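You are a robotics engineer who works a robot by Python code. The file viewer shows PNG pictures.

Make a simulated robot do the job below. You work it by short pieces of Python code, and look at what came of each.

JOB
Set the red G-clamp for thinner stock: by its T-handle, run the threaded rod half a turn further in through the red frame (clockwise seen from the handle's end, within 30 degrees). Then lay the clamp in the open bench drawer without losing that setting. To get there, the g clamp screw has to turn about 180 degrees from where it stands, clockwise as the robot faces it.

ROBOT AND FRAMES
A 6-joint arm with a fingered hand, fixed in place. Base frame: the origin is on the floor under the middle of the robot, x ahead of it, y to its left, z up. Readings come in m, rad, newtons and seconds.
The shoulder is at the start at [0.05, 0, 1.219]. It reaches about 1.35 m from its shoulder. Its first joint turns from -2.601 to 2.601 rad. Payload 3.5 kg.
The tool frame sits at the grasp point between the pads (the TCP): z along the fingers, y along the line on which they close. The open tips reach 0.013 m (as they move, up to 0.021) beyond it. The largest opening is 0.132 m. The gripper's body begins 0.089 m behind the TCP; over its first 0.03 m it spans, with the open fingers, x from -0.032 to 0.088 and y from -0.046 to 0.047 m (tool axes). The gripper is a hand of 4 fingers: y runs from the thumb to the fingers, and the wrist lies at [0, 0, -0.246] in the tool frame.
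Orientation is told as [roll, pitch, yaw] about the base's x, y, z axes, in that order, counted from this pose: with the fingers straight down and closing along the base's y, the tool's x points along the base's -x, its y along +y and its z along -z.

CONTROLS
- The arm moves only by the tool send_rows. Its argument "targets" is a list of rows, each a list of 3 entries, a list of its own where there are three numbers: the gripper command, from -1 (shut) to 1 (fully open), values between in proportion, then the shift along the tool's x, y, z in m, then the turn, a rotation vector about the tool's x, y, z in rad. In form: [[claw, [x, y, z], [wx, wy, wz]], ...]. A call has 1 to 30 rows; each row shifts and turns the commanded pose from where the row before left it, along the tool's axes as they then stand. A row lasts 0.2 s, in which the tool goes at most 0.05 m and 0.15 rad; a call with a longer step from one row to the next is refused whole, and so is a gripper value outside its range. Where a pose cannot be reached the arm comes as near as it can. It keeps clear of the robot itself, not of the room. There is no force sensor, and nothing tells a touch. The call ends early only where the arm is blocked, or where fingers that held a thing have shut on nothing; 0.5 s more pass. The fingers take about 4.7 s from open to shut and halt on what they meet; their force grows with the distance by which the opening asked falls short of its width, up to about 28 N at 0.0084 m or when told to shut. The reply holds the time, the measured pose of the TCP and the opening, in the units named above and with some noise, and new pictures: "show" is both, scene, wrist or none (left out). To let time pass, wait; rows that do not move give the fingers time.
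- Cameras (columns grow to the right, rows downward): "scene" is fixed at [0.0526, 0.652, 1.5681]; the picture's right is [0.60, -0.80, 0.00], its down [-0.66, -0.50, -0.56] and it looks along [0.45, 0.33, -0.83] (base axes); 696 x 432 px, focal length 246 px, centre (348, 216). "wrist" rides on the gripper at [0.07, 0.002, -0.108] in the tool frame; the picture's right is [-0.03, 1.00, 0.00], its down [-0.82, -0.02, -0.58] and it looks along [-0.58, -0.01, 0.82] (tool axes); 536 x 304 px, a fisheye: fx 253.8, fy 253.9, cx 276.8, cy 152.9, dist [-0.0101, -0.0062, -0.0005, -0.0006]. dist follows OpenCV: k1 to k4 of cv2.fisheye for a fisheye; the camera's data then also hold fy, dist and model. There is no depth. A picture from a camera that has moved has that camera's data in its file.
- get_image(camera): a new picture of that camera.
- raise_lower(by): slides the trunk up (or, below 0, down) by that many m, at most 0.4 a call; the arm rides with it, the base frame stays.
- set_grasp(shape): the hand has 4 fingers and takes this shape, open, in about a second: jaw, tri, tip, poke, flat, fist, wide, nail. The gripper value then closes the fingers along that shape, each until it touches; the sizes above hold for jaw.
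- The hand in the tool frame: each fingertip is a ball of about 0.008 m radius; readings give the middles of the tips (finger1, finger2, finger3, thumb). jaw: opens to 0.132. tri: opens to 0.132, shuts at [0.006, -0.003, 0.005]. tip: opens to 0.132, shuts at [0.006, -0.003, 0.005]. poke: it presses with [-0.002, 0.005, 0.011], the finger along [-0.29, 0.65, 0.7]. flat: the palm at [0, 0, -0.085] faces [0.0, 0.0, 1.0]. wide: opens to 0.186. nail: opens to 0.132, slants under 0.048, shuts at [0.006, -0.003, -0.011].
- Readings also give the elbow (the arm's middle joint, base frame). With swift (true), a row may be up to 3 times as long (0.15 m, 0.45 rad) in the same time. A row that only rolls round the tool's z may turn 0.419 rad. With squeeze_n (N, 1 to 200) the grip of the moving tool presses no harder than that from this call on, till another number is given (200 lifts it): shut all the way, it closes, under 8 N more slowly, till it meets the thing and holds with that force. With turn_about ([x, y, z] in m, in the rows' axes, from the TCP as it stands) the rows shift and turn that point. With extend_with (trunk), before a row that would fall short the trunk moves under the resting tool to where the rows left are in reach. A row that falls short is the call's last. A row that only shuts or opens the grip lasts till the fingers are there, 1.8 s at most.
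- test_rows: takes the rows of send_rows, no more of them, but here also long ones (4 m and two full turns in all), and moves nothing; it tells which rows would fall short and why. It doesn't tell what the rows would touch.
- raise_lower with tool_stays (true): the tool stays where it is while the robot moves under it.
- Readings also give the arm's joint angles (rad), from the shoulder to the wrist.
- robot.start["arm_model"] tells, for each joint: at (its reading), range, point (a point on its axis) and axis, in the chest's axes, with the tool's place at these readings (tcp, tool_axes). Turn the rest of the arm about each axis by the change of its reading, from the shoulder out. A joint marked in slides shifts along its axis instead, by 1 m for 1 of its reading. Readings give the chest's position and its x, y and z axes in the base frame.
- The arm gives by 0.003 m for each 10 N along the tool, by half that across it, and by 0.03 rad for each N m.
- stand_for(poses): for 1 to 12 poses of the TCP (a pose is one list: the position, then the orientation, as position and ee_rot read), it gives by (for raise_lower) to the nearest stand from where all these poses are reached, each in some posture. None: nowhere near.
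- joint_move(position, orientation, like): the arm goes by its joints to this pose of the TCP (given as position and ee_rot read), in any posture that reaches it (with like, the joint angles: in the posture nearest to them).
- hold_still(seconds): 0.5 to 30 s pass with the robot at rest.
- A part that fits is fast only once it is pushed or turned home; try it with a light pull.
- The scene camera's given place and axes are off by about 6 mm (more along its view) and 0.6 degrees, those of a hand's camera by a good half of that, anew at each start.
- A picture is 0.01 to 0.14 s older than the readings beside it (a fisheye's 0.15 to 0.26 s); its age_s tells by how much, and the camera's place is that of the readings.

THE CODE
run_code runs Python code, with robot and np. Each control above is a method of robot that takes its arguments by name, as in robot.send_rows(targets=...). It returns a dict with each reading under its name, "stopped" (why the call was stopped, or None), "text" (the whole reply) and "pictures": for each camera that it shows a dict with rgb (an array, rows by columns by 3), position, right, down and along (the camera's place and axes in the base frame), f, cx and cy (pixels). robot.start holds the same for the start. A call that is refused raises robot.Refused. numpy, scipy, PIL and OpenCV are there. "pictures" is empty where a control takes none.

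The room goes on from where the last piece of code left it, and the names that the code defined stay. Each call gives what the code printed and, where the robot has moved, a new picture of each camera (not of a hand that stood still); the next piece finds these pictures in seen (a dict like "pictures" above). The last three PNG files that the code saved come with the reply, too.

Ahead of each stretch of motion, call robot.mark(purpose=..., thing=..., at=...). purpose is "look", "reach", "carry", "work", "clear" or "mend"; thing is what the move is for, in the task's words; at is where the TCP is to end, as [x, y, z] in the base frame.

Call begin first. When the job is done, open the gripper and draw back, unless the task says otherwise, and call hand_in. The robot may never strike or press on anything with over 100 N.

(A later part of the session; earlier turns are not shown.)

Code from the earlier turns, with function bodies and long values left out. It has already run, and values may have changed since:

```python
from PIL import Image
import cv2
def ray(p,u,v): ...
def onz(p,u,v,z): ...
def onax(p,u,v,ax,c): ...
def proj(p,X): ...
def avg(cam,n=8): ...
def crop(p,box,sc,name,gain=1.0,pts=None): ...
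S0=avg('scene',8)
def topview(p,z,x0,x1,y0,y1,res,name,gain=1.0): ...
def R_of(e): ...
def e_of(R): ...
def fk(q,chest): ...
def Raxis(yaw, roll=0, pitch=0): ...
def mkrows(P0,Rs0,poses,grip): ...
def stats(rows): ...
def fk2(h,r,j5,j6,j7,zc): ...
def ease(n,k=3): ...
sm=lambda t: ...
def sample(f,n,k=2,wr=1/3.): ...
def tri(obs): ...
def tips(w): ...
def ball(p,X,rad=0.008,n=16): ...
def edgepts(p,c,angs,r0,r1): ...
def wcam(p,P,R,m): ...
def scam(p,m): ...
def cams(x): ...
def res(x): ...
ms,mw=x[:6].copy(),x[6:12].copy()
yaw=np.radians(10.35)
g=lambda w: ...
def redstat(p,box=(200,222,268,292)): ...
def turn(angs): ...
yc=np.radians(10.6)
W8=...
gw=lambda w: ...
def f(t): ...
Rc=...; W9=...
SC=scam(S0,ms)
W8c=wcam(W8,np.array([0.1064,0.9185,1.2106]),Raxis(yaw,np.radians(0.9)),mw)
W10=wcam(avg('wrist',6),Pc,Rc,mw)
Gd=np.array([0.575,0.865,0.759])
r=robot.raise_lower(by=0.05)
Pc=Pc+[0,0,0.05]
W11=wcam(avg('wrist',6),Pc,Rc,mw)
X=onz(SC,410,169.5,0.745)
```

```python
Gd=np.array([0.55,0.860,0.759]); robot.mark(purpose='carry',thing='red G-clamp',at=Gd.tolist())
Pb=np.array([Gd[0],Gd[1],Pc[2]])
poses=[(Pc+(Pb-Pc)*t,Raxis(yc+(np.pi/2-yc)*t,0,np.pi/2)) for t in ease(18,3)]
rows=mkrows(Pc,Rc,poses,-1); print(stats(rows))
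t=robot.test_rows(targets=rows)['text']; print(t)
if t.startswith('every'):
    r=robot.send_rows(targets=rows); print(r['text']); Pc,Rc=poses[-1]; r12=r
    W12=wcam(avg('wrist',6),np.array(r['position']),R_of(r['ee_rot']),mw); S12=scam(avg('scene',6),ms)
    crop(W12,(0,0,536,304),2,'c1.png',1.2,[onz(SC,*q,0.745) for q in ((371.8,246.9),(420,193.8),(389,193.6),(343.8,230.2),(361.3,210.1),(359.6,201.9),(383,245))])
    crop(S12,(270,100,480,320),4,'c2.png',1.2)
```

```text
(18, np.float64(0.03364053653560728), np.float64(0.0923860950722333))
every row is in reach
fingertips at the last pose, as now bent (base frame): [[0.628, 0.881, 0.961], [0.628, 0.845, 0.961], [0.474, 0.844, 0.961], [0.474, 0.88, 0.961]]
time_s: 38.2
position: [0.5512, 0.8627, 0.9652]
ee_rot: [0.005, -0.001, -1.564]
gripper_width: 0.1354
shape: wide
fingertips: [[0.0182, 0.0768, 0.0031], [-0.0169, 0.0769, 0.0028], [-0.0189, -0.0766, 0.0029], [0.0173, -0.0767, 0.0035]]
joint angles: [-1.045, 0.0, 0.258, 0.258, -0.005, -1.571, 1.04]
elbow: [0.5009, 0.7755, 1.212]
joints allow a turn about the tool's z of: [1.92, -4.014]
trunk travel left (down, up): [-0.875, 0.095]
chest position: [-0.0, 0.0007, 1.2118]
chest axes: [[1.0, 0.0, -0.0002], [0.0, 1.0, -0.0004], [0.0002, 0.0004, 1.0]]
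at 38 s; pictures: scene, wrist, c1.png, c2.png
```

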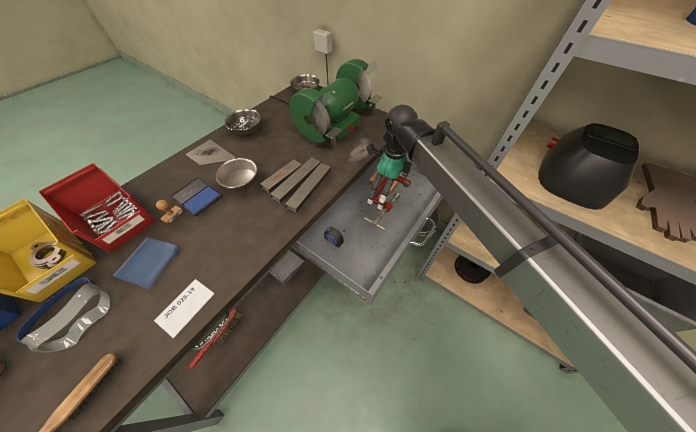

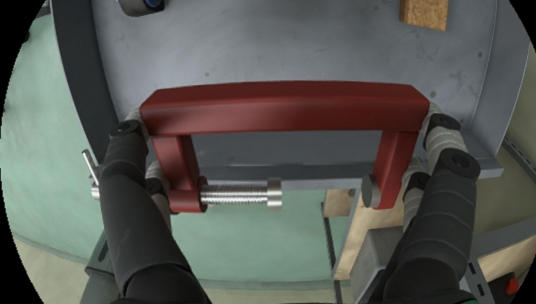

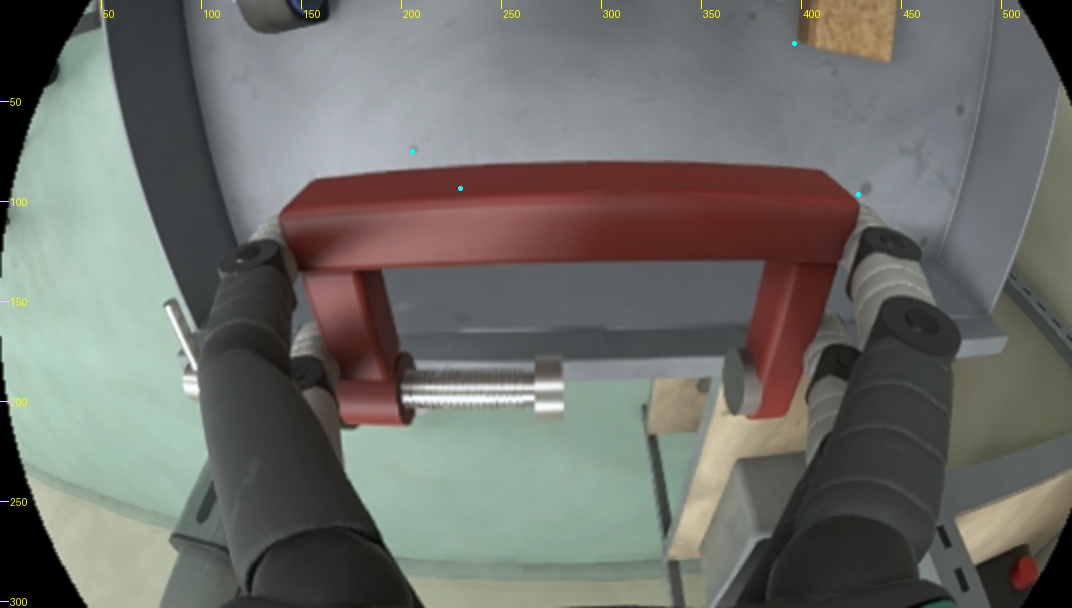

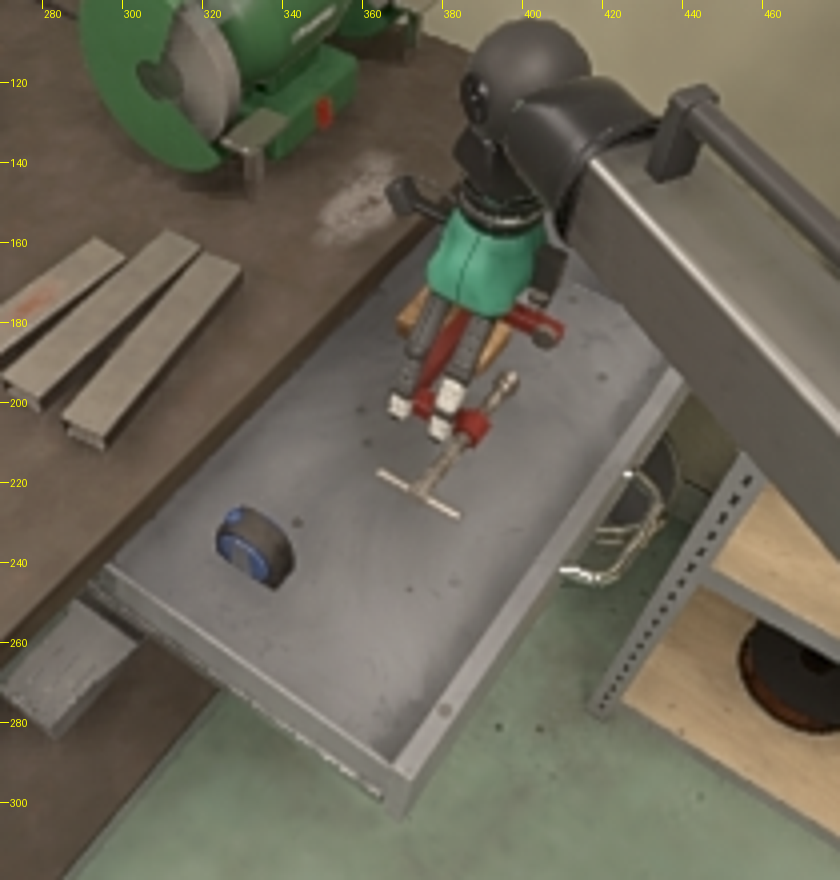

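```python
print('front foot',onz(W12,300,163.5,0.745),'front top',onz(W12,300,179.5,0.85))
print(tri([(SC,(420,193.8)),(W12,(432.5,93.5))]),tri([(SC,(371.8,246.9)),(W12,(206.7,73.7))]),tri([(SC,(412.7,174.3)),(W12,(479.5,54))]))
fy=max(onz(W12,300,163.5,0.745)[1],onz(W12,300,179.5,0.85)[1])
if fy<0.77:
    r=robot.raise_lower(by=-0.175); print(r['text']); Pc=Pc+[0,0,-0.175]; r13=r
    W13=wcam(avg('wrist',8),np.array(r['position']),R_of(r['ee_rot']),mw); S13=scam(avg('scene',6),ms)
    crop(W13,(0,0,536,304),3,'c1.png',1.2)
    crop(W12,(0,0,536,200),3,'c3.png',1.2)
    crop(S13,(290,150,450,310),6,'c2.png',1.2)
```

```text
front foot [0.5825 0.681  0.745 ] front top [0.5721 0.7387 0.85  ]
(array([0.7977, 0.8091, 0.7333]), [array([ 0.2, -0.3]), array([-0.8, -0.5])]) (array([0.4507, 0.8355, 0.7417]), [array([-0.1,  0. ]), array([0.2, 0.2])]) (array([0.8876, 0.8915, 0.73  ]), [array([ 0.2, -0.5]), array([-1.3, -0.4])])
time_s: 40.6
position: [0.5501, 0.8617, 0.7894]
ee_rot: [0.005, -0.003, -1.564]
gripper_width: 0.1354
shape: wide
fingertips: [[0.0182, 0.0768, 0.0031], [-0.0169, 0.0769, 0.0028], [-0.0189, -0.0766, 0.0029], [0.0173, -0.0767, 0.0035]]
joint angles: [-1.045, 0.0, 0.258, 0.258, -0.005, -1.571, 1.038]
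elbow: [0.5, 0.7778, 1.0362]
trunk travel left (down, up): [-0.7, 0.27]
chest position: [-0.0005, 0.0005, 1.0367]
chest axes: [[1.0, 0.0, -0.0003], [0.0, 1.0, -0.0005], [0.0003, 0.0005, 1.0]]
at 41 s; pictures: scene, wrist, c1.png, c3.png, c2.png
```

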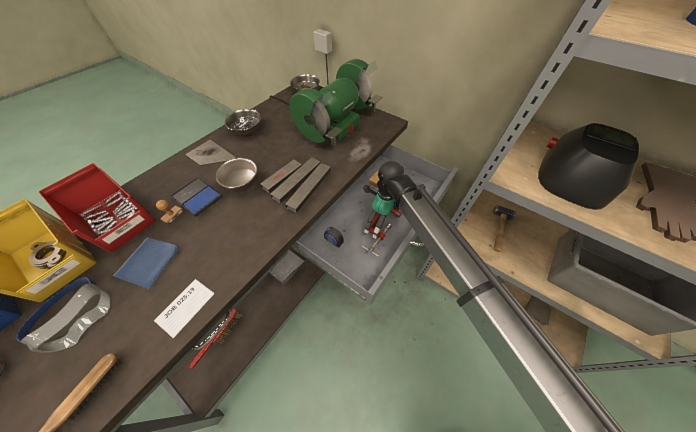

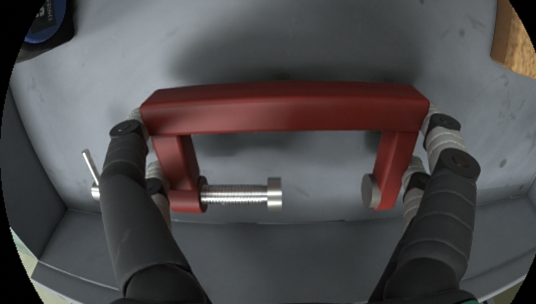

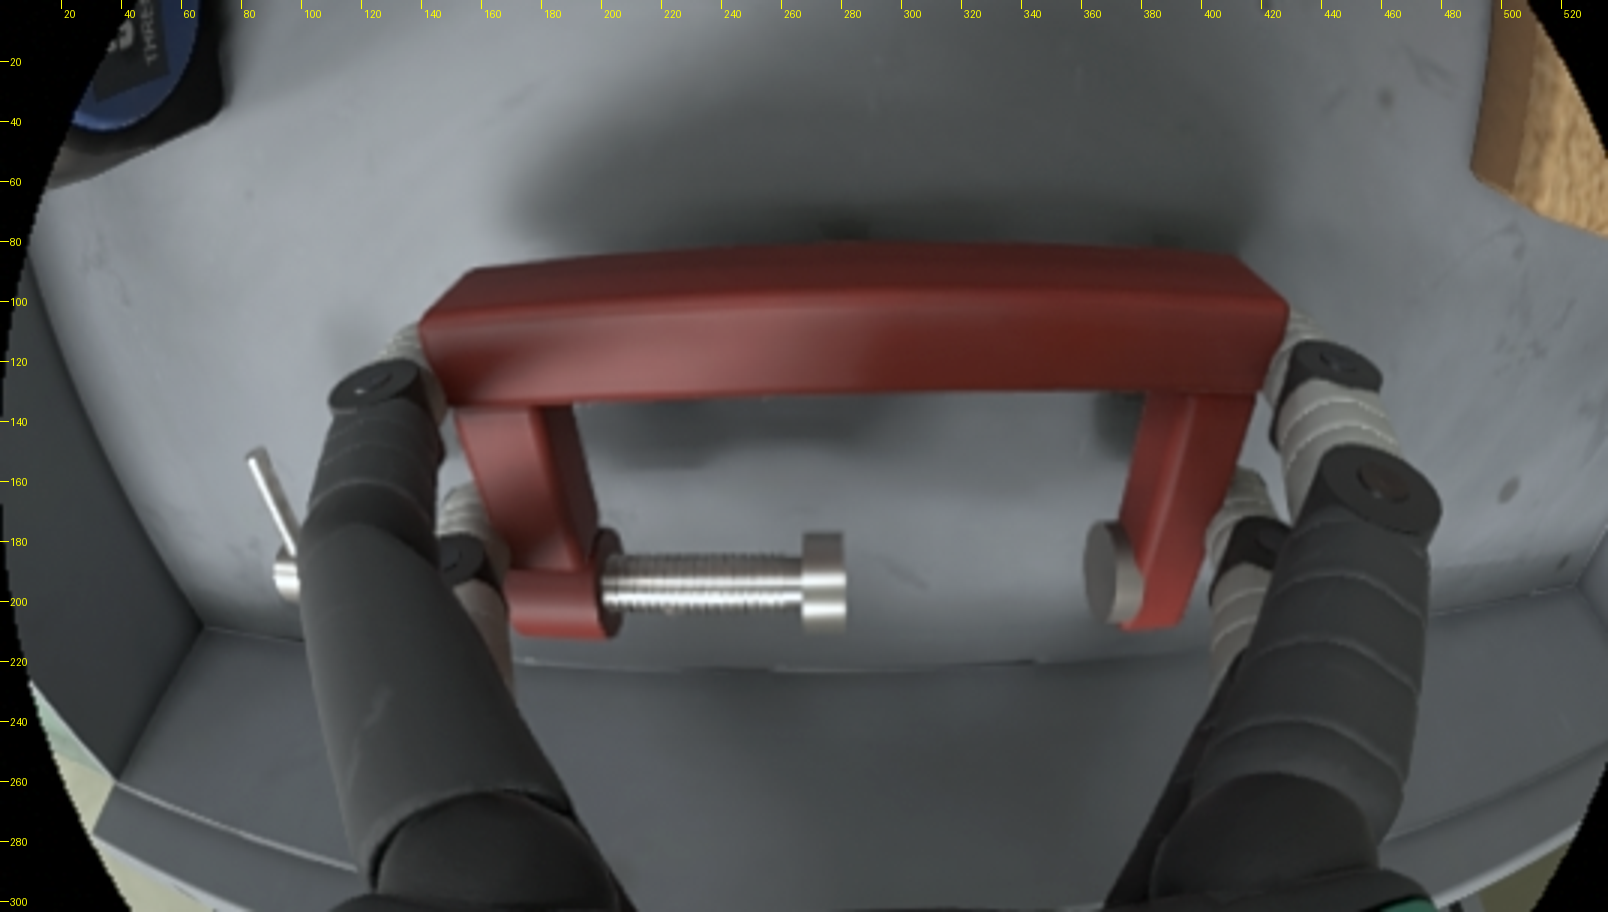

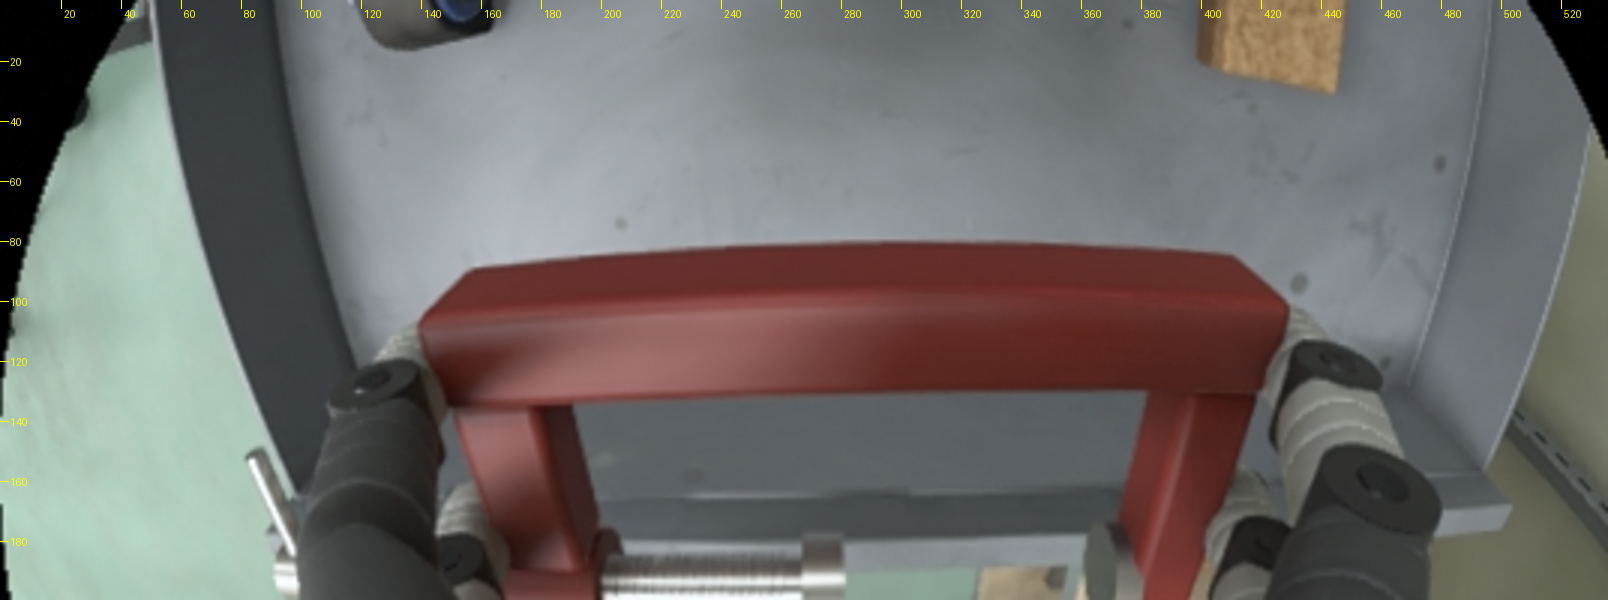

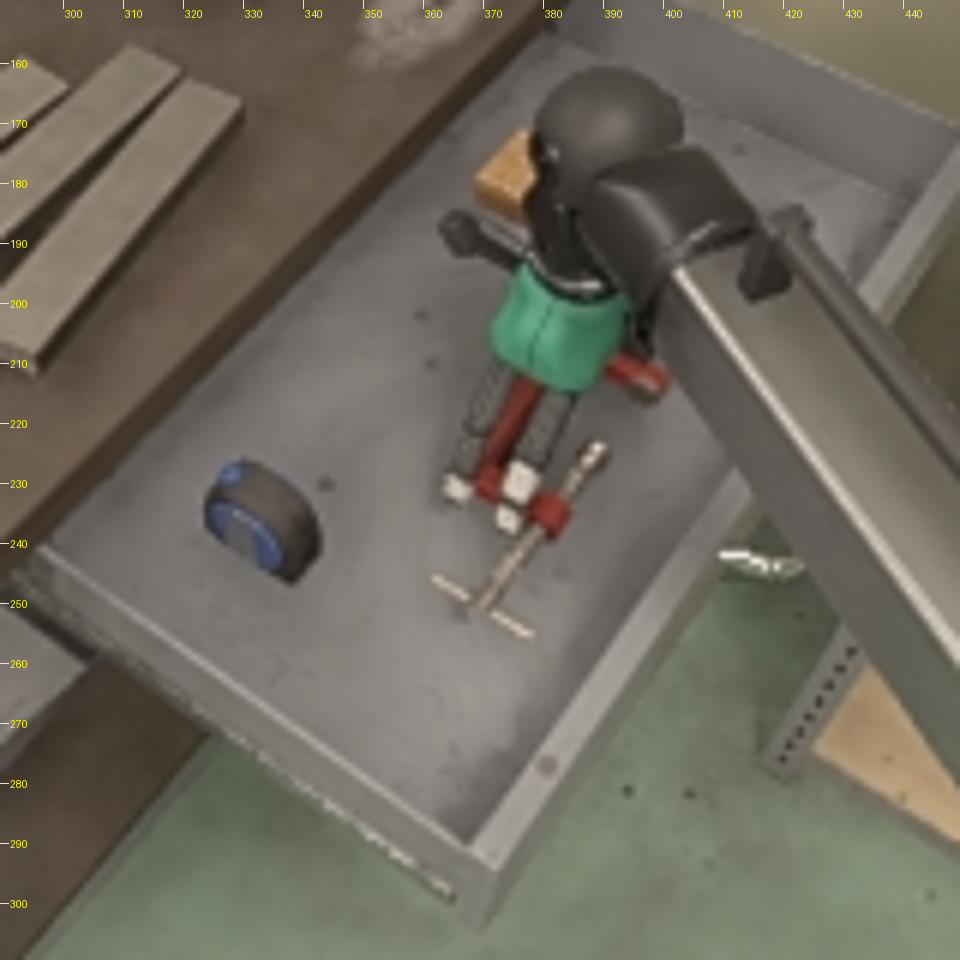

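```python
Rm=R_of([0.005,-0.002,-1.564])
A=wcam(W12,np.array([0.5507,0.8622,0.9649]),Rm,mw); B=wcam(W13,np.array([0.5505,0.8620,0.7898]),Rm,mw)
for n,p,q in (('spot',(432.5,93.7),(502.4,162.8)),('cork',(398.6,20),(489.7,57)),('spot2',(375.3,7),(461.4,32.2)),('tape',(163.5,9.5),(73,39)),('corner',(469.3,128.3),(526,194.5)),('mark',(116.3,32),(30,86.5)),('m2',(229,16),(170.5,32)),('m3',(175,33),(82.3,63.7))):
    print(n,tri([(A,p),(B,q)]))
def warp(p,z,xs,ys):
    X,Y=np.meshgrid(xs,ys); D=np.stack([X,Y,np.full_like(X,z)],-1)-p['position']
    c=np.stack([D@p['right'],D@p['down'],D@p['along']],-1)
    r_=np.hypot(c[...,0],c[...,1]); t=np.arctan2(r_,c[...,2]); k=p['dist']; td=t*(1+k[0]*t**2+k[1]*t**4+k[2]*t**6+k[3]*t**8)
    U=p['cx']+p['f']*td*c[...,0]/r_; V=p['cy']+p['fy']*td*c[...,1]/r_
    gimg=cv2.remap(np.log(p['rgb'].astype(np.float32).mean(2)+1),U.astype(np.float32),V.astype(np.float32),cv2.INTER_CUBIC,borderMode=cv2.BORDER_REPLICATE)
    return (cv2.GaussianBlur(gimg,(0,0),1.2)-cv2.GaussianBlur(gimg,(0,0),3.5))[6:-6,6:-6]
for xs,ys in ((np.arange(.32,.44,.001),np.arange(.865,.92,.001)),(np.arange(.69,.82,.001),np.arange(.8,.9,.001)),(np.arange(.655,.70,.001),np.arange(.87,.935,.001)),(np.arange(.315,.36,.001),np.arange(.77,.9,.001))):
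    zs=np.arange(.725,.765,.0005); cc=[np.corrcoef(warp(A,z,xs,ys).ravel(),warp(B,z,xs,ys).ravel())[0,1] for z in zs]; print(zs[np.argmax(cc)],max(cc))
```

```text
spot (array([0.7877, 0.8121, 0.748 ]), [array([-0.3,  0.5]), array([ 0.5, -0.6])])
cork (array([0.7077, 0.9161, 0.7493]), [array([-0.1,  0.4]), array([ 0.2, -0.7])])
spot2 (array([0.6727, 0.9287, 0.7487]), [array([-0.1,  0.7]), array([ 0.3, -1.2])])
tape (array([0.403 , 0.9327, 0.7505]), [array([0.1, 0.8]), array([-0.3, -1.3])])
corner (array([0.8937, 0.7553, 0.7528]), [array([-0.3,  0.4]), array([ 0.5, -0.5])])
mark (array([0.3227, 0.9117, 0.748 ]), [array([1.3, 3.6]), array([-2.4, -5.3])])
m2 (array([0.4915, 0.9177, 0.7678]), [array([-0.6, -2.8]), array([1.6, 6. ])])
m3 (array([0.4208, 0.907 , 0.7646]), [array([-0.9, -4.8]), array([2.3, 8.9])])
0.7469999999999976 0.8862558344580717
0.7314999999999993 0.18659834897528105
0.7484999999999974 0.7923807720057932
0.7649999999999956 0.208206625256618
at 41 s; pictures: none, as the robot has not moved
```

```python
robot.mark(purpose='carry',thing='red G-clamp',at=[0.55,0.861,0.761])
r=robot.raise_lower(by=-0.029); print(r['text']); Pc=Pc+[0,0,-0.029]
W14=wcam(avg('wrist',8),np.array(r['position']),R_of(r['ee_rot']),mw); S14=scam(avg('scene',6),ms)
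crop(W14,(0,0,536,304),3,'c1.png',1.2)
crop(S14,(320,180,420,290),9,'c2.png',1.2)
```

```text
time_s: 41.6
position: [0.5499, 0.8616, 0.7614]
ee_rot: [0.003, -0.001, -1.564]
gripper_width: 0.1355
shape: wide
fingertips: [[0.0182, 0.0768, 0.0031], [-0.0169, 0.0769, 0.0028], [-0.0189, -0.0766, 0.0029], [0.0173, -0.0767, 0.0035]]
joint angles: [-1.045, 0.0, 0.258, 0.258, -0.003, -1.571, 1.038]
elbow: [0.4986, 0.7768, 1.0048]
trunk travel left (down, up): [-0.671, 0.299]
chest position: [-0.0007, -0.0002, 1.0067]
chest axes: [[1.0, 0.0, 0.0002], [0.0, 1.0, 0.0003], [-0.0002, -0.0003, 1.0]]
at 42 s; pictures: scene, wrist, c1.png, c2.png
```

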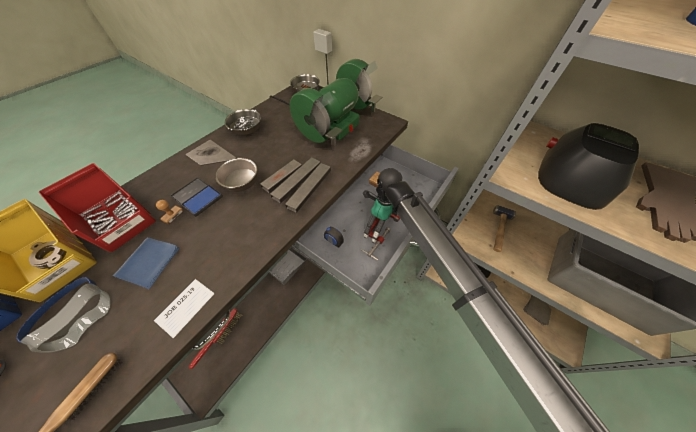

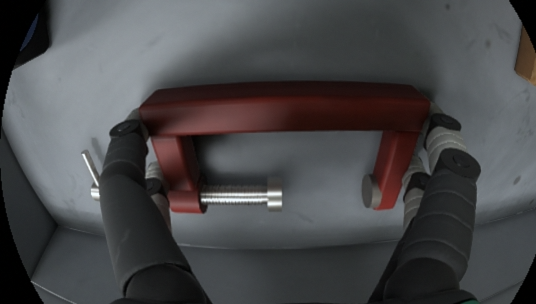

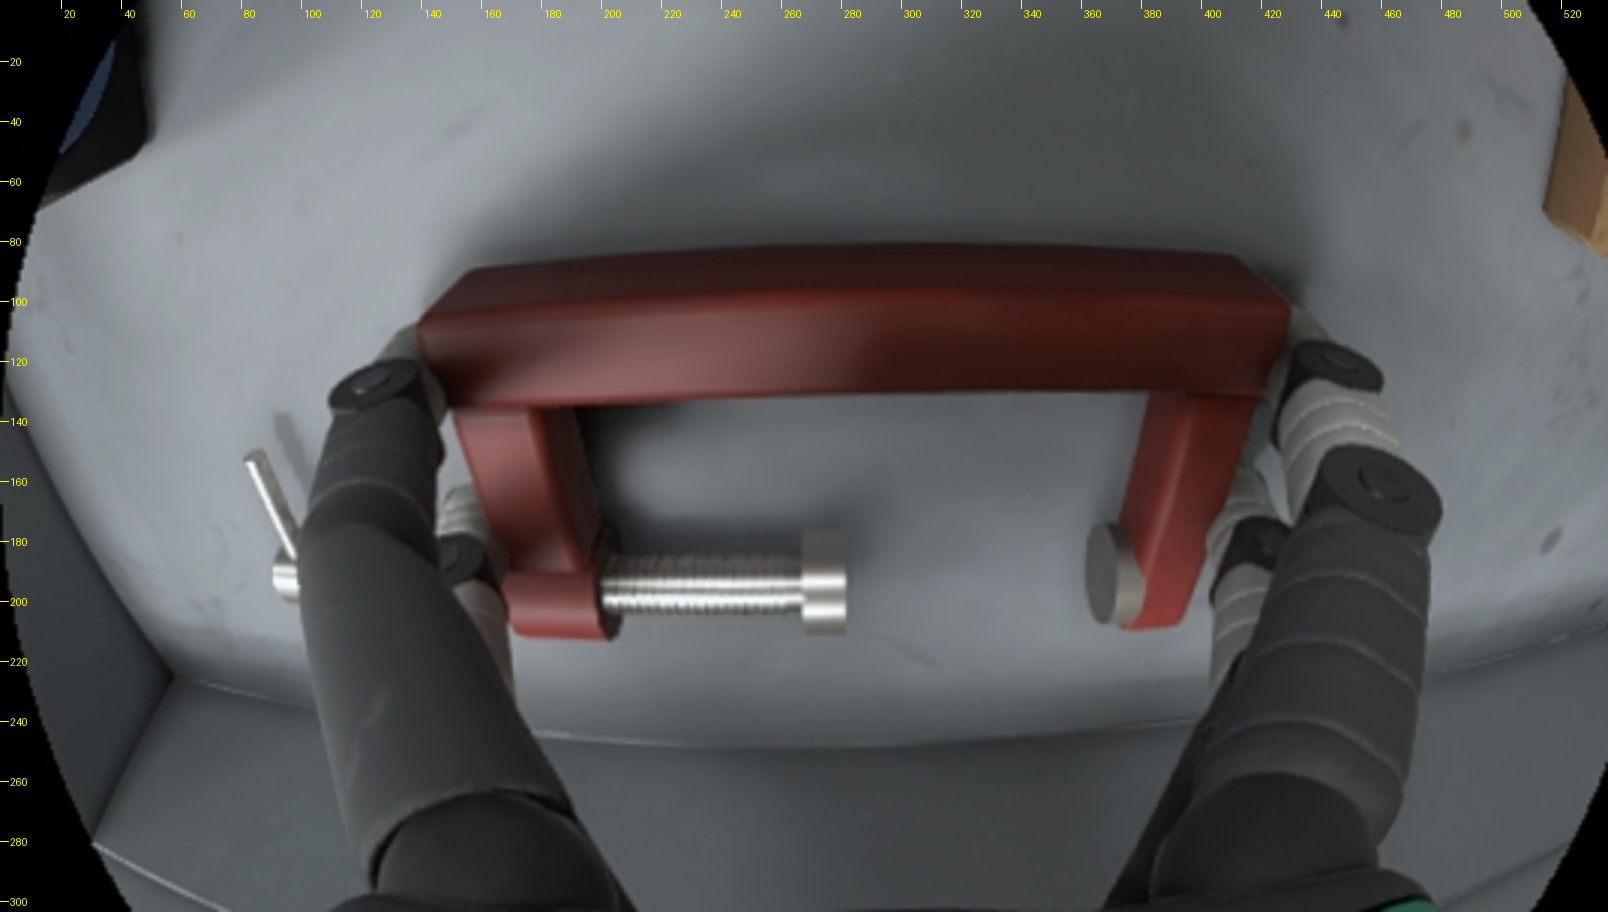

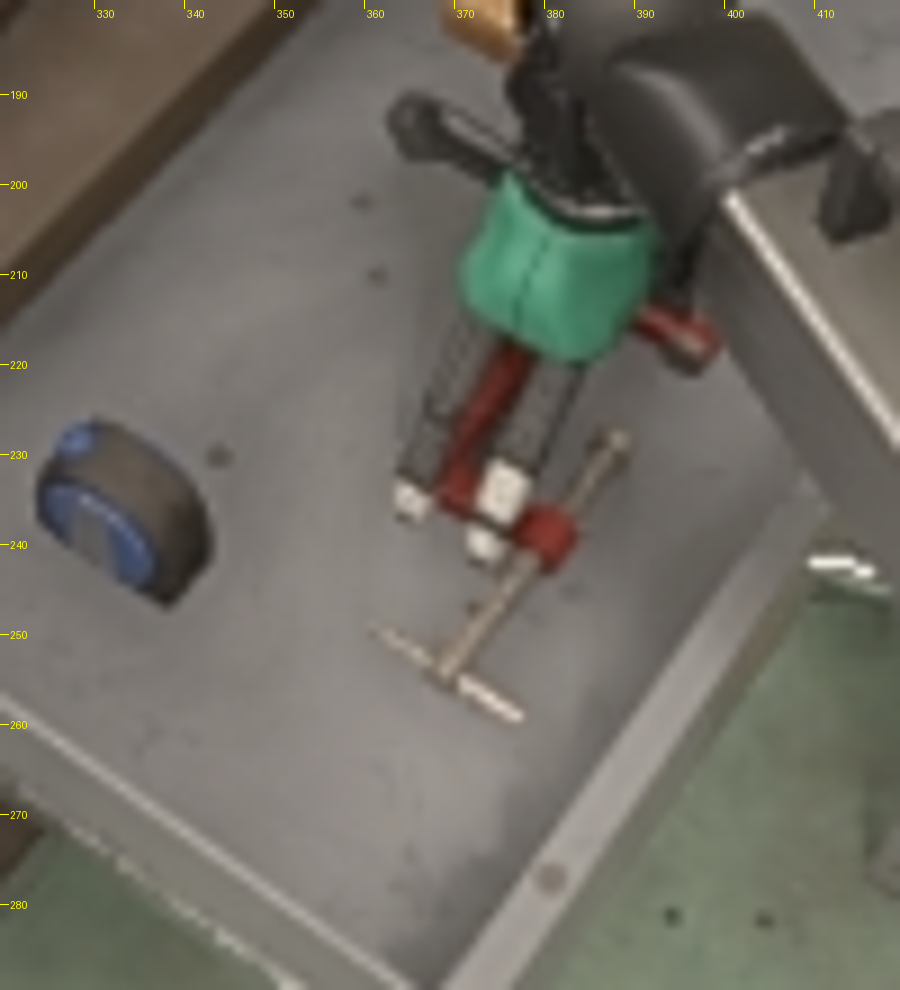

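```python
robot.mark(purpose='clear',thing='red G-clamp',at=[0.55,0.861,1.03])
r=robot.send_rows(targets=[[1,[0,0,0],[0,0,0]]]); print(r['text'])
if r['gripper_width']>0.16:
    r=robot.raise_lower(by=0.27); print(r['text'])
W15=wcam(avg('wrist',8),np.array(r['position']),R_of(r['ee_rot']),mw); S15=scam(avg('scene',8),ms)
crop(W15,(100,0,460,170),4,'c1.png',1.2)
crop(S15,(310,165,430,295),8,'c2.png',1.2)
Image.fromarray(np.clip(np.abs(S15['rgb'].astype(int)-S0['rgb'])*4,0,255).astype(np.uint8)).resize((1392,864)).save('c3.png')
```

```text
time_s: 42.9
position: [0.551, 0.8619, 0.7602]
ee_rot: [0.003, -0.003, -1.564]
gripper_width: 0.1851
shape: wide
fingertips: [[0.0185, 0.0995, -0.011], [-0.0184, 0.1027, -0.0132], [-0.0178, -0.1013, -0.0123], [0.0182, -0.1005, -0.0141]]
joint angles: [-1.045, 0.0, 0.258, 0.258, -0.003, -1.573, 1.038]
elbow: [0.4999, 0.7767, 1.0052]
joints allow a turn about the tool's z of: [1.92, -4.014]
trunk travel left (down, up): [-0.671, 0.299]
chest position: [0.0, -0.0004, 1.007]
chest axes: [[1.0, 0.0, 0.0], [0.0, 1.0, 0.0], [0.0, 0.0, 1.0]]
time_s: 46.4
position: [0.5508, 0.8613, 1.0305]
ee_rot: [0.003, -0.003, -1.564]
gripper_width: 0.1852
shape: wide
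fingertips: [[0.0185, 0.0995, -0.011], [-0.0184, 0.1027, -0.0132], [-0.0178, -0.1013, -0.0123], [0.0182, -0.1005, -0.0141]]
joint angles: [-1.045, 0.0, 0.258, 0.258, -0.002, -1.573, 1.038]
elbow: [0.4986, 0.7747, 1.277]
trunk travel left (down, up): [-0.941, 0.029]
chest position: [0.0007, 0.0003, 1.2766]
chest axes: [[1.0, 0.0, 0.0], [0.0, 1.0, 0.0], [0.0, 0.0, 1.0]]
at 46 s; pictures: scene, wrist, c1.png, c2.png, c3.png
```

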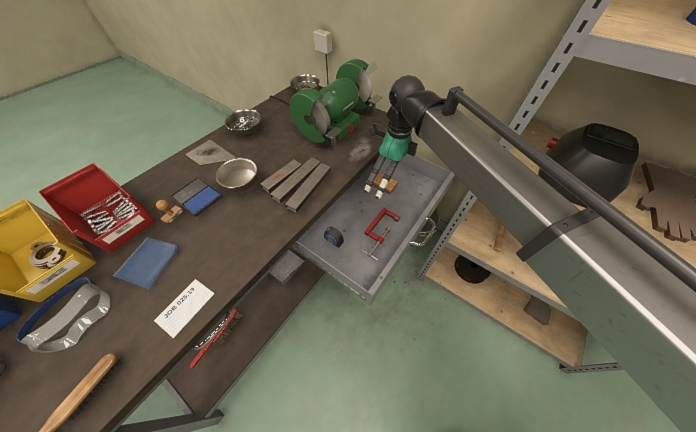

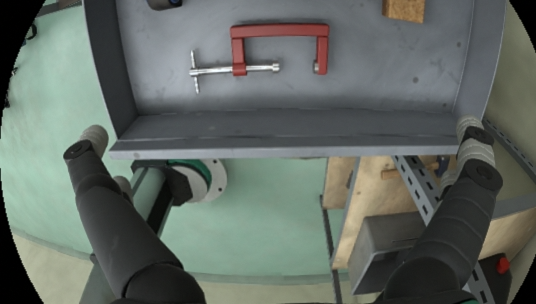

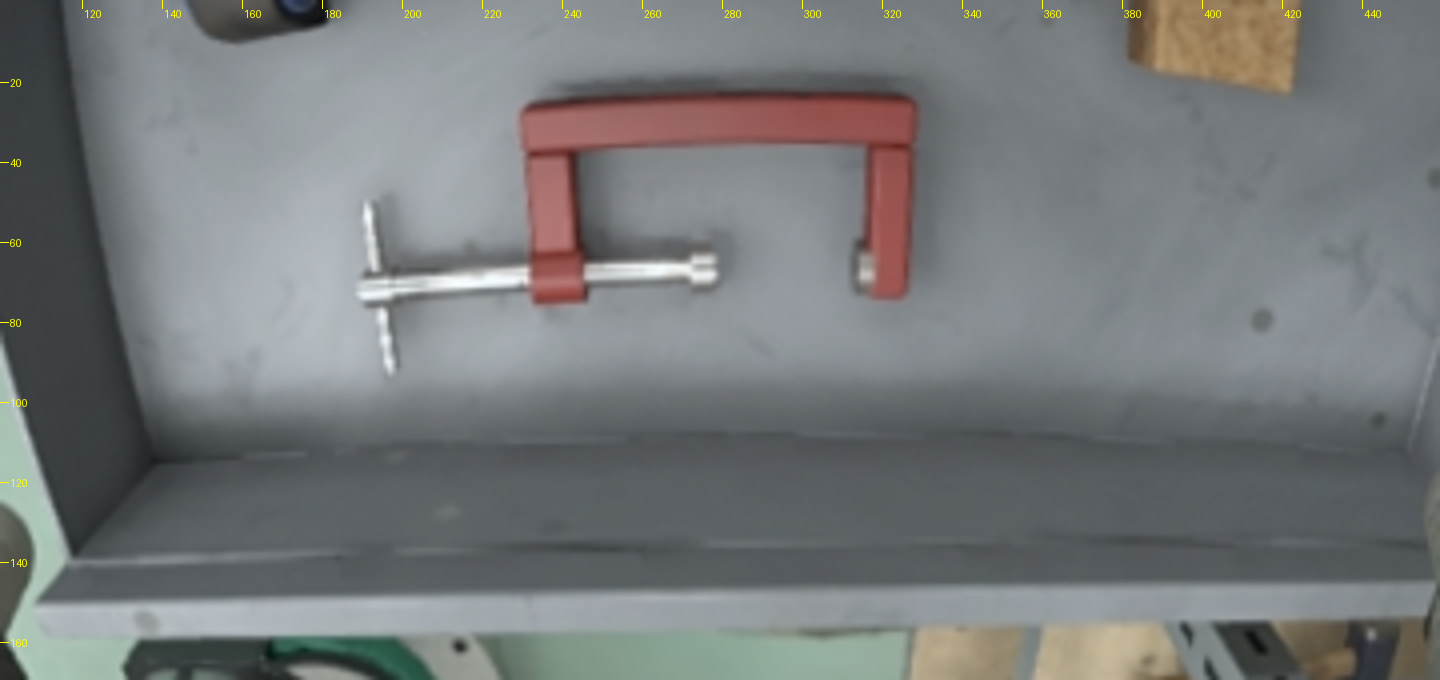

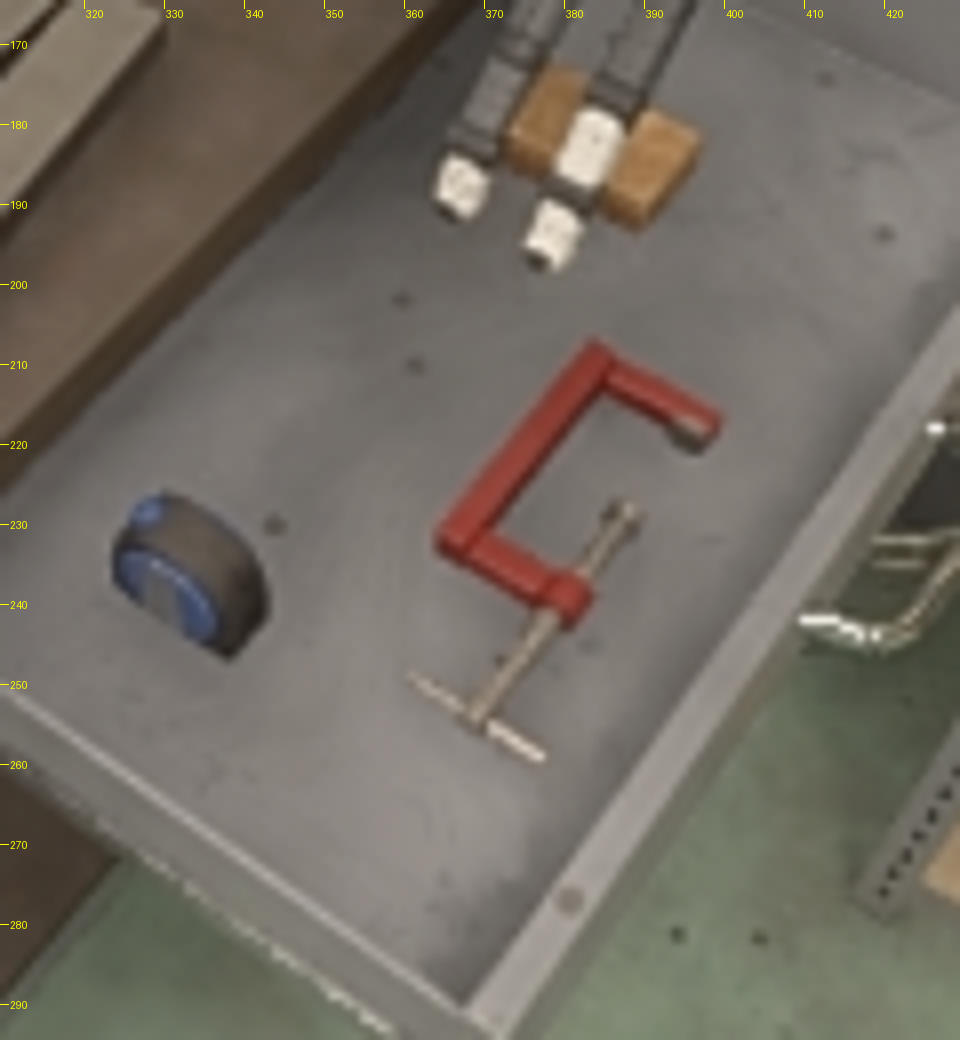

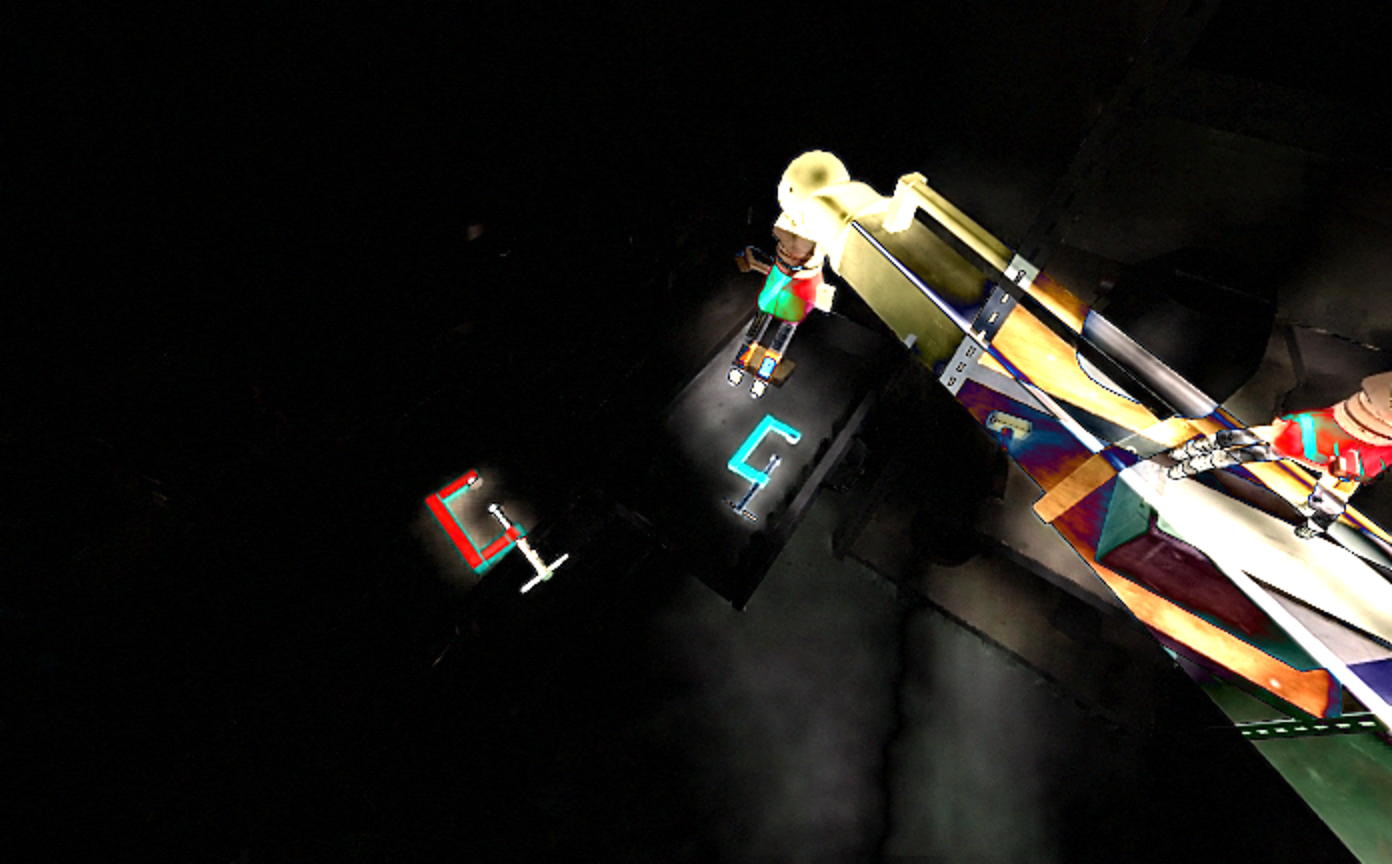

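Request:
hand_in()

```text
Handed in.
```

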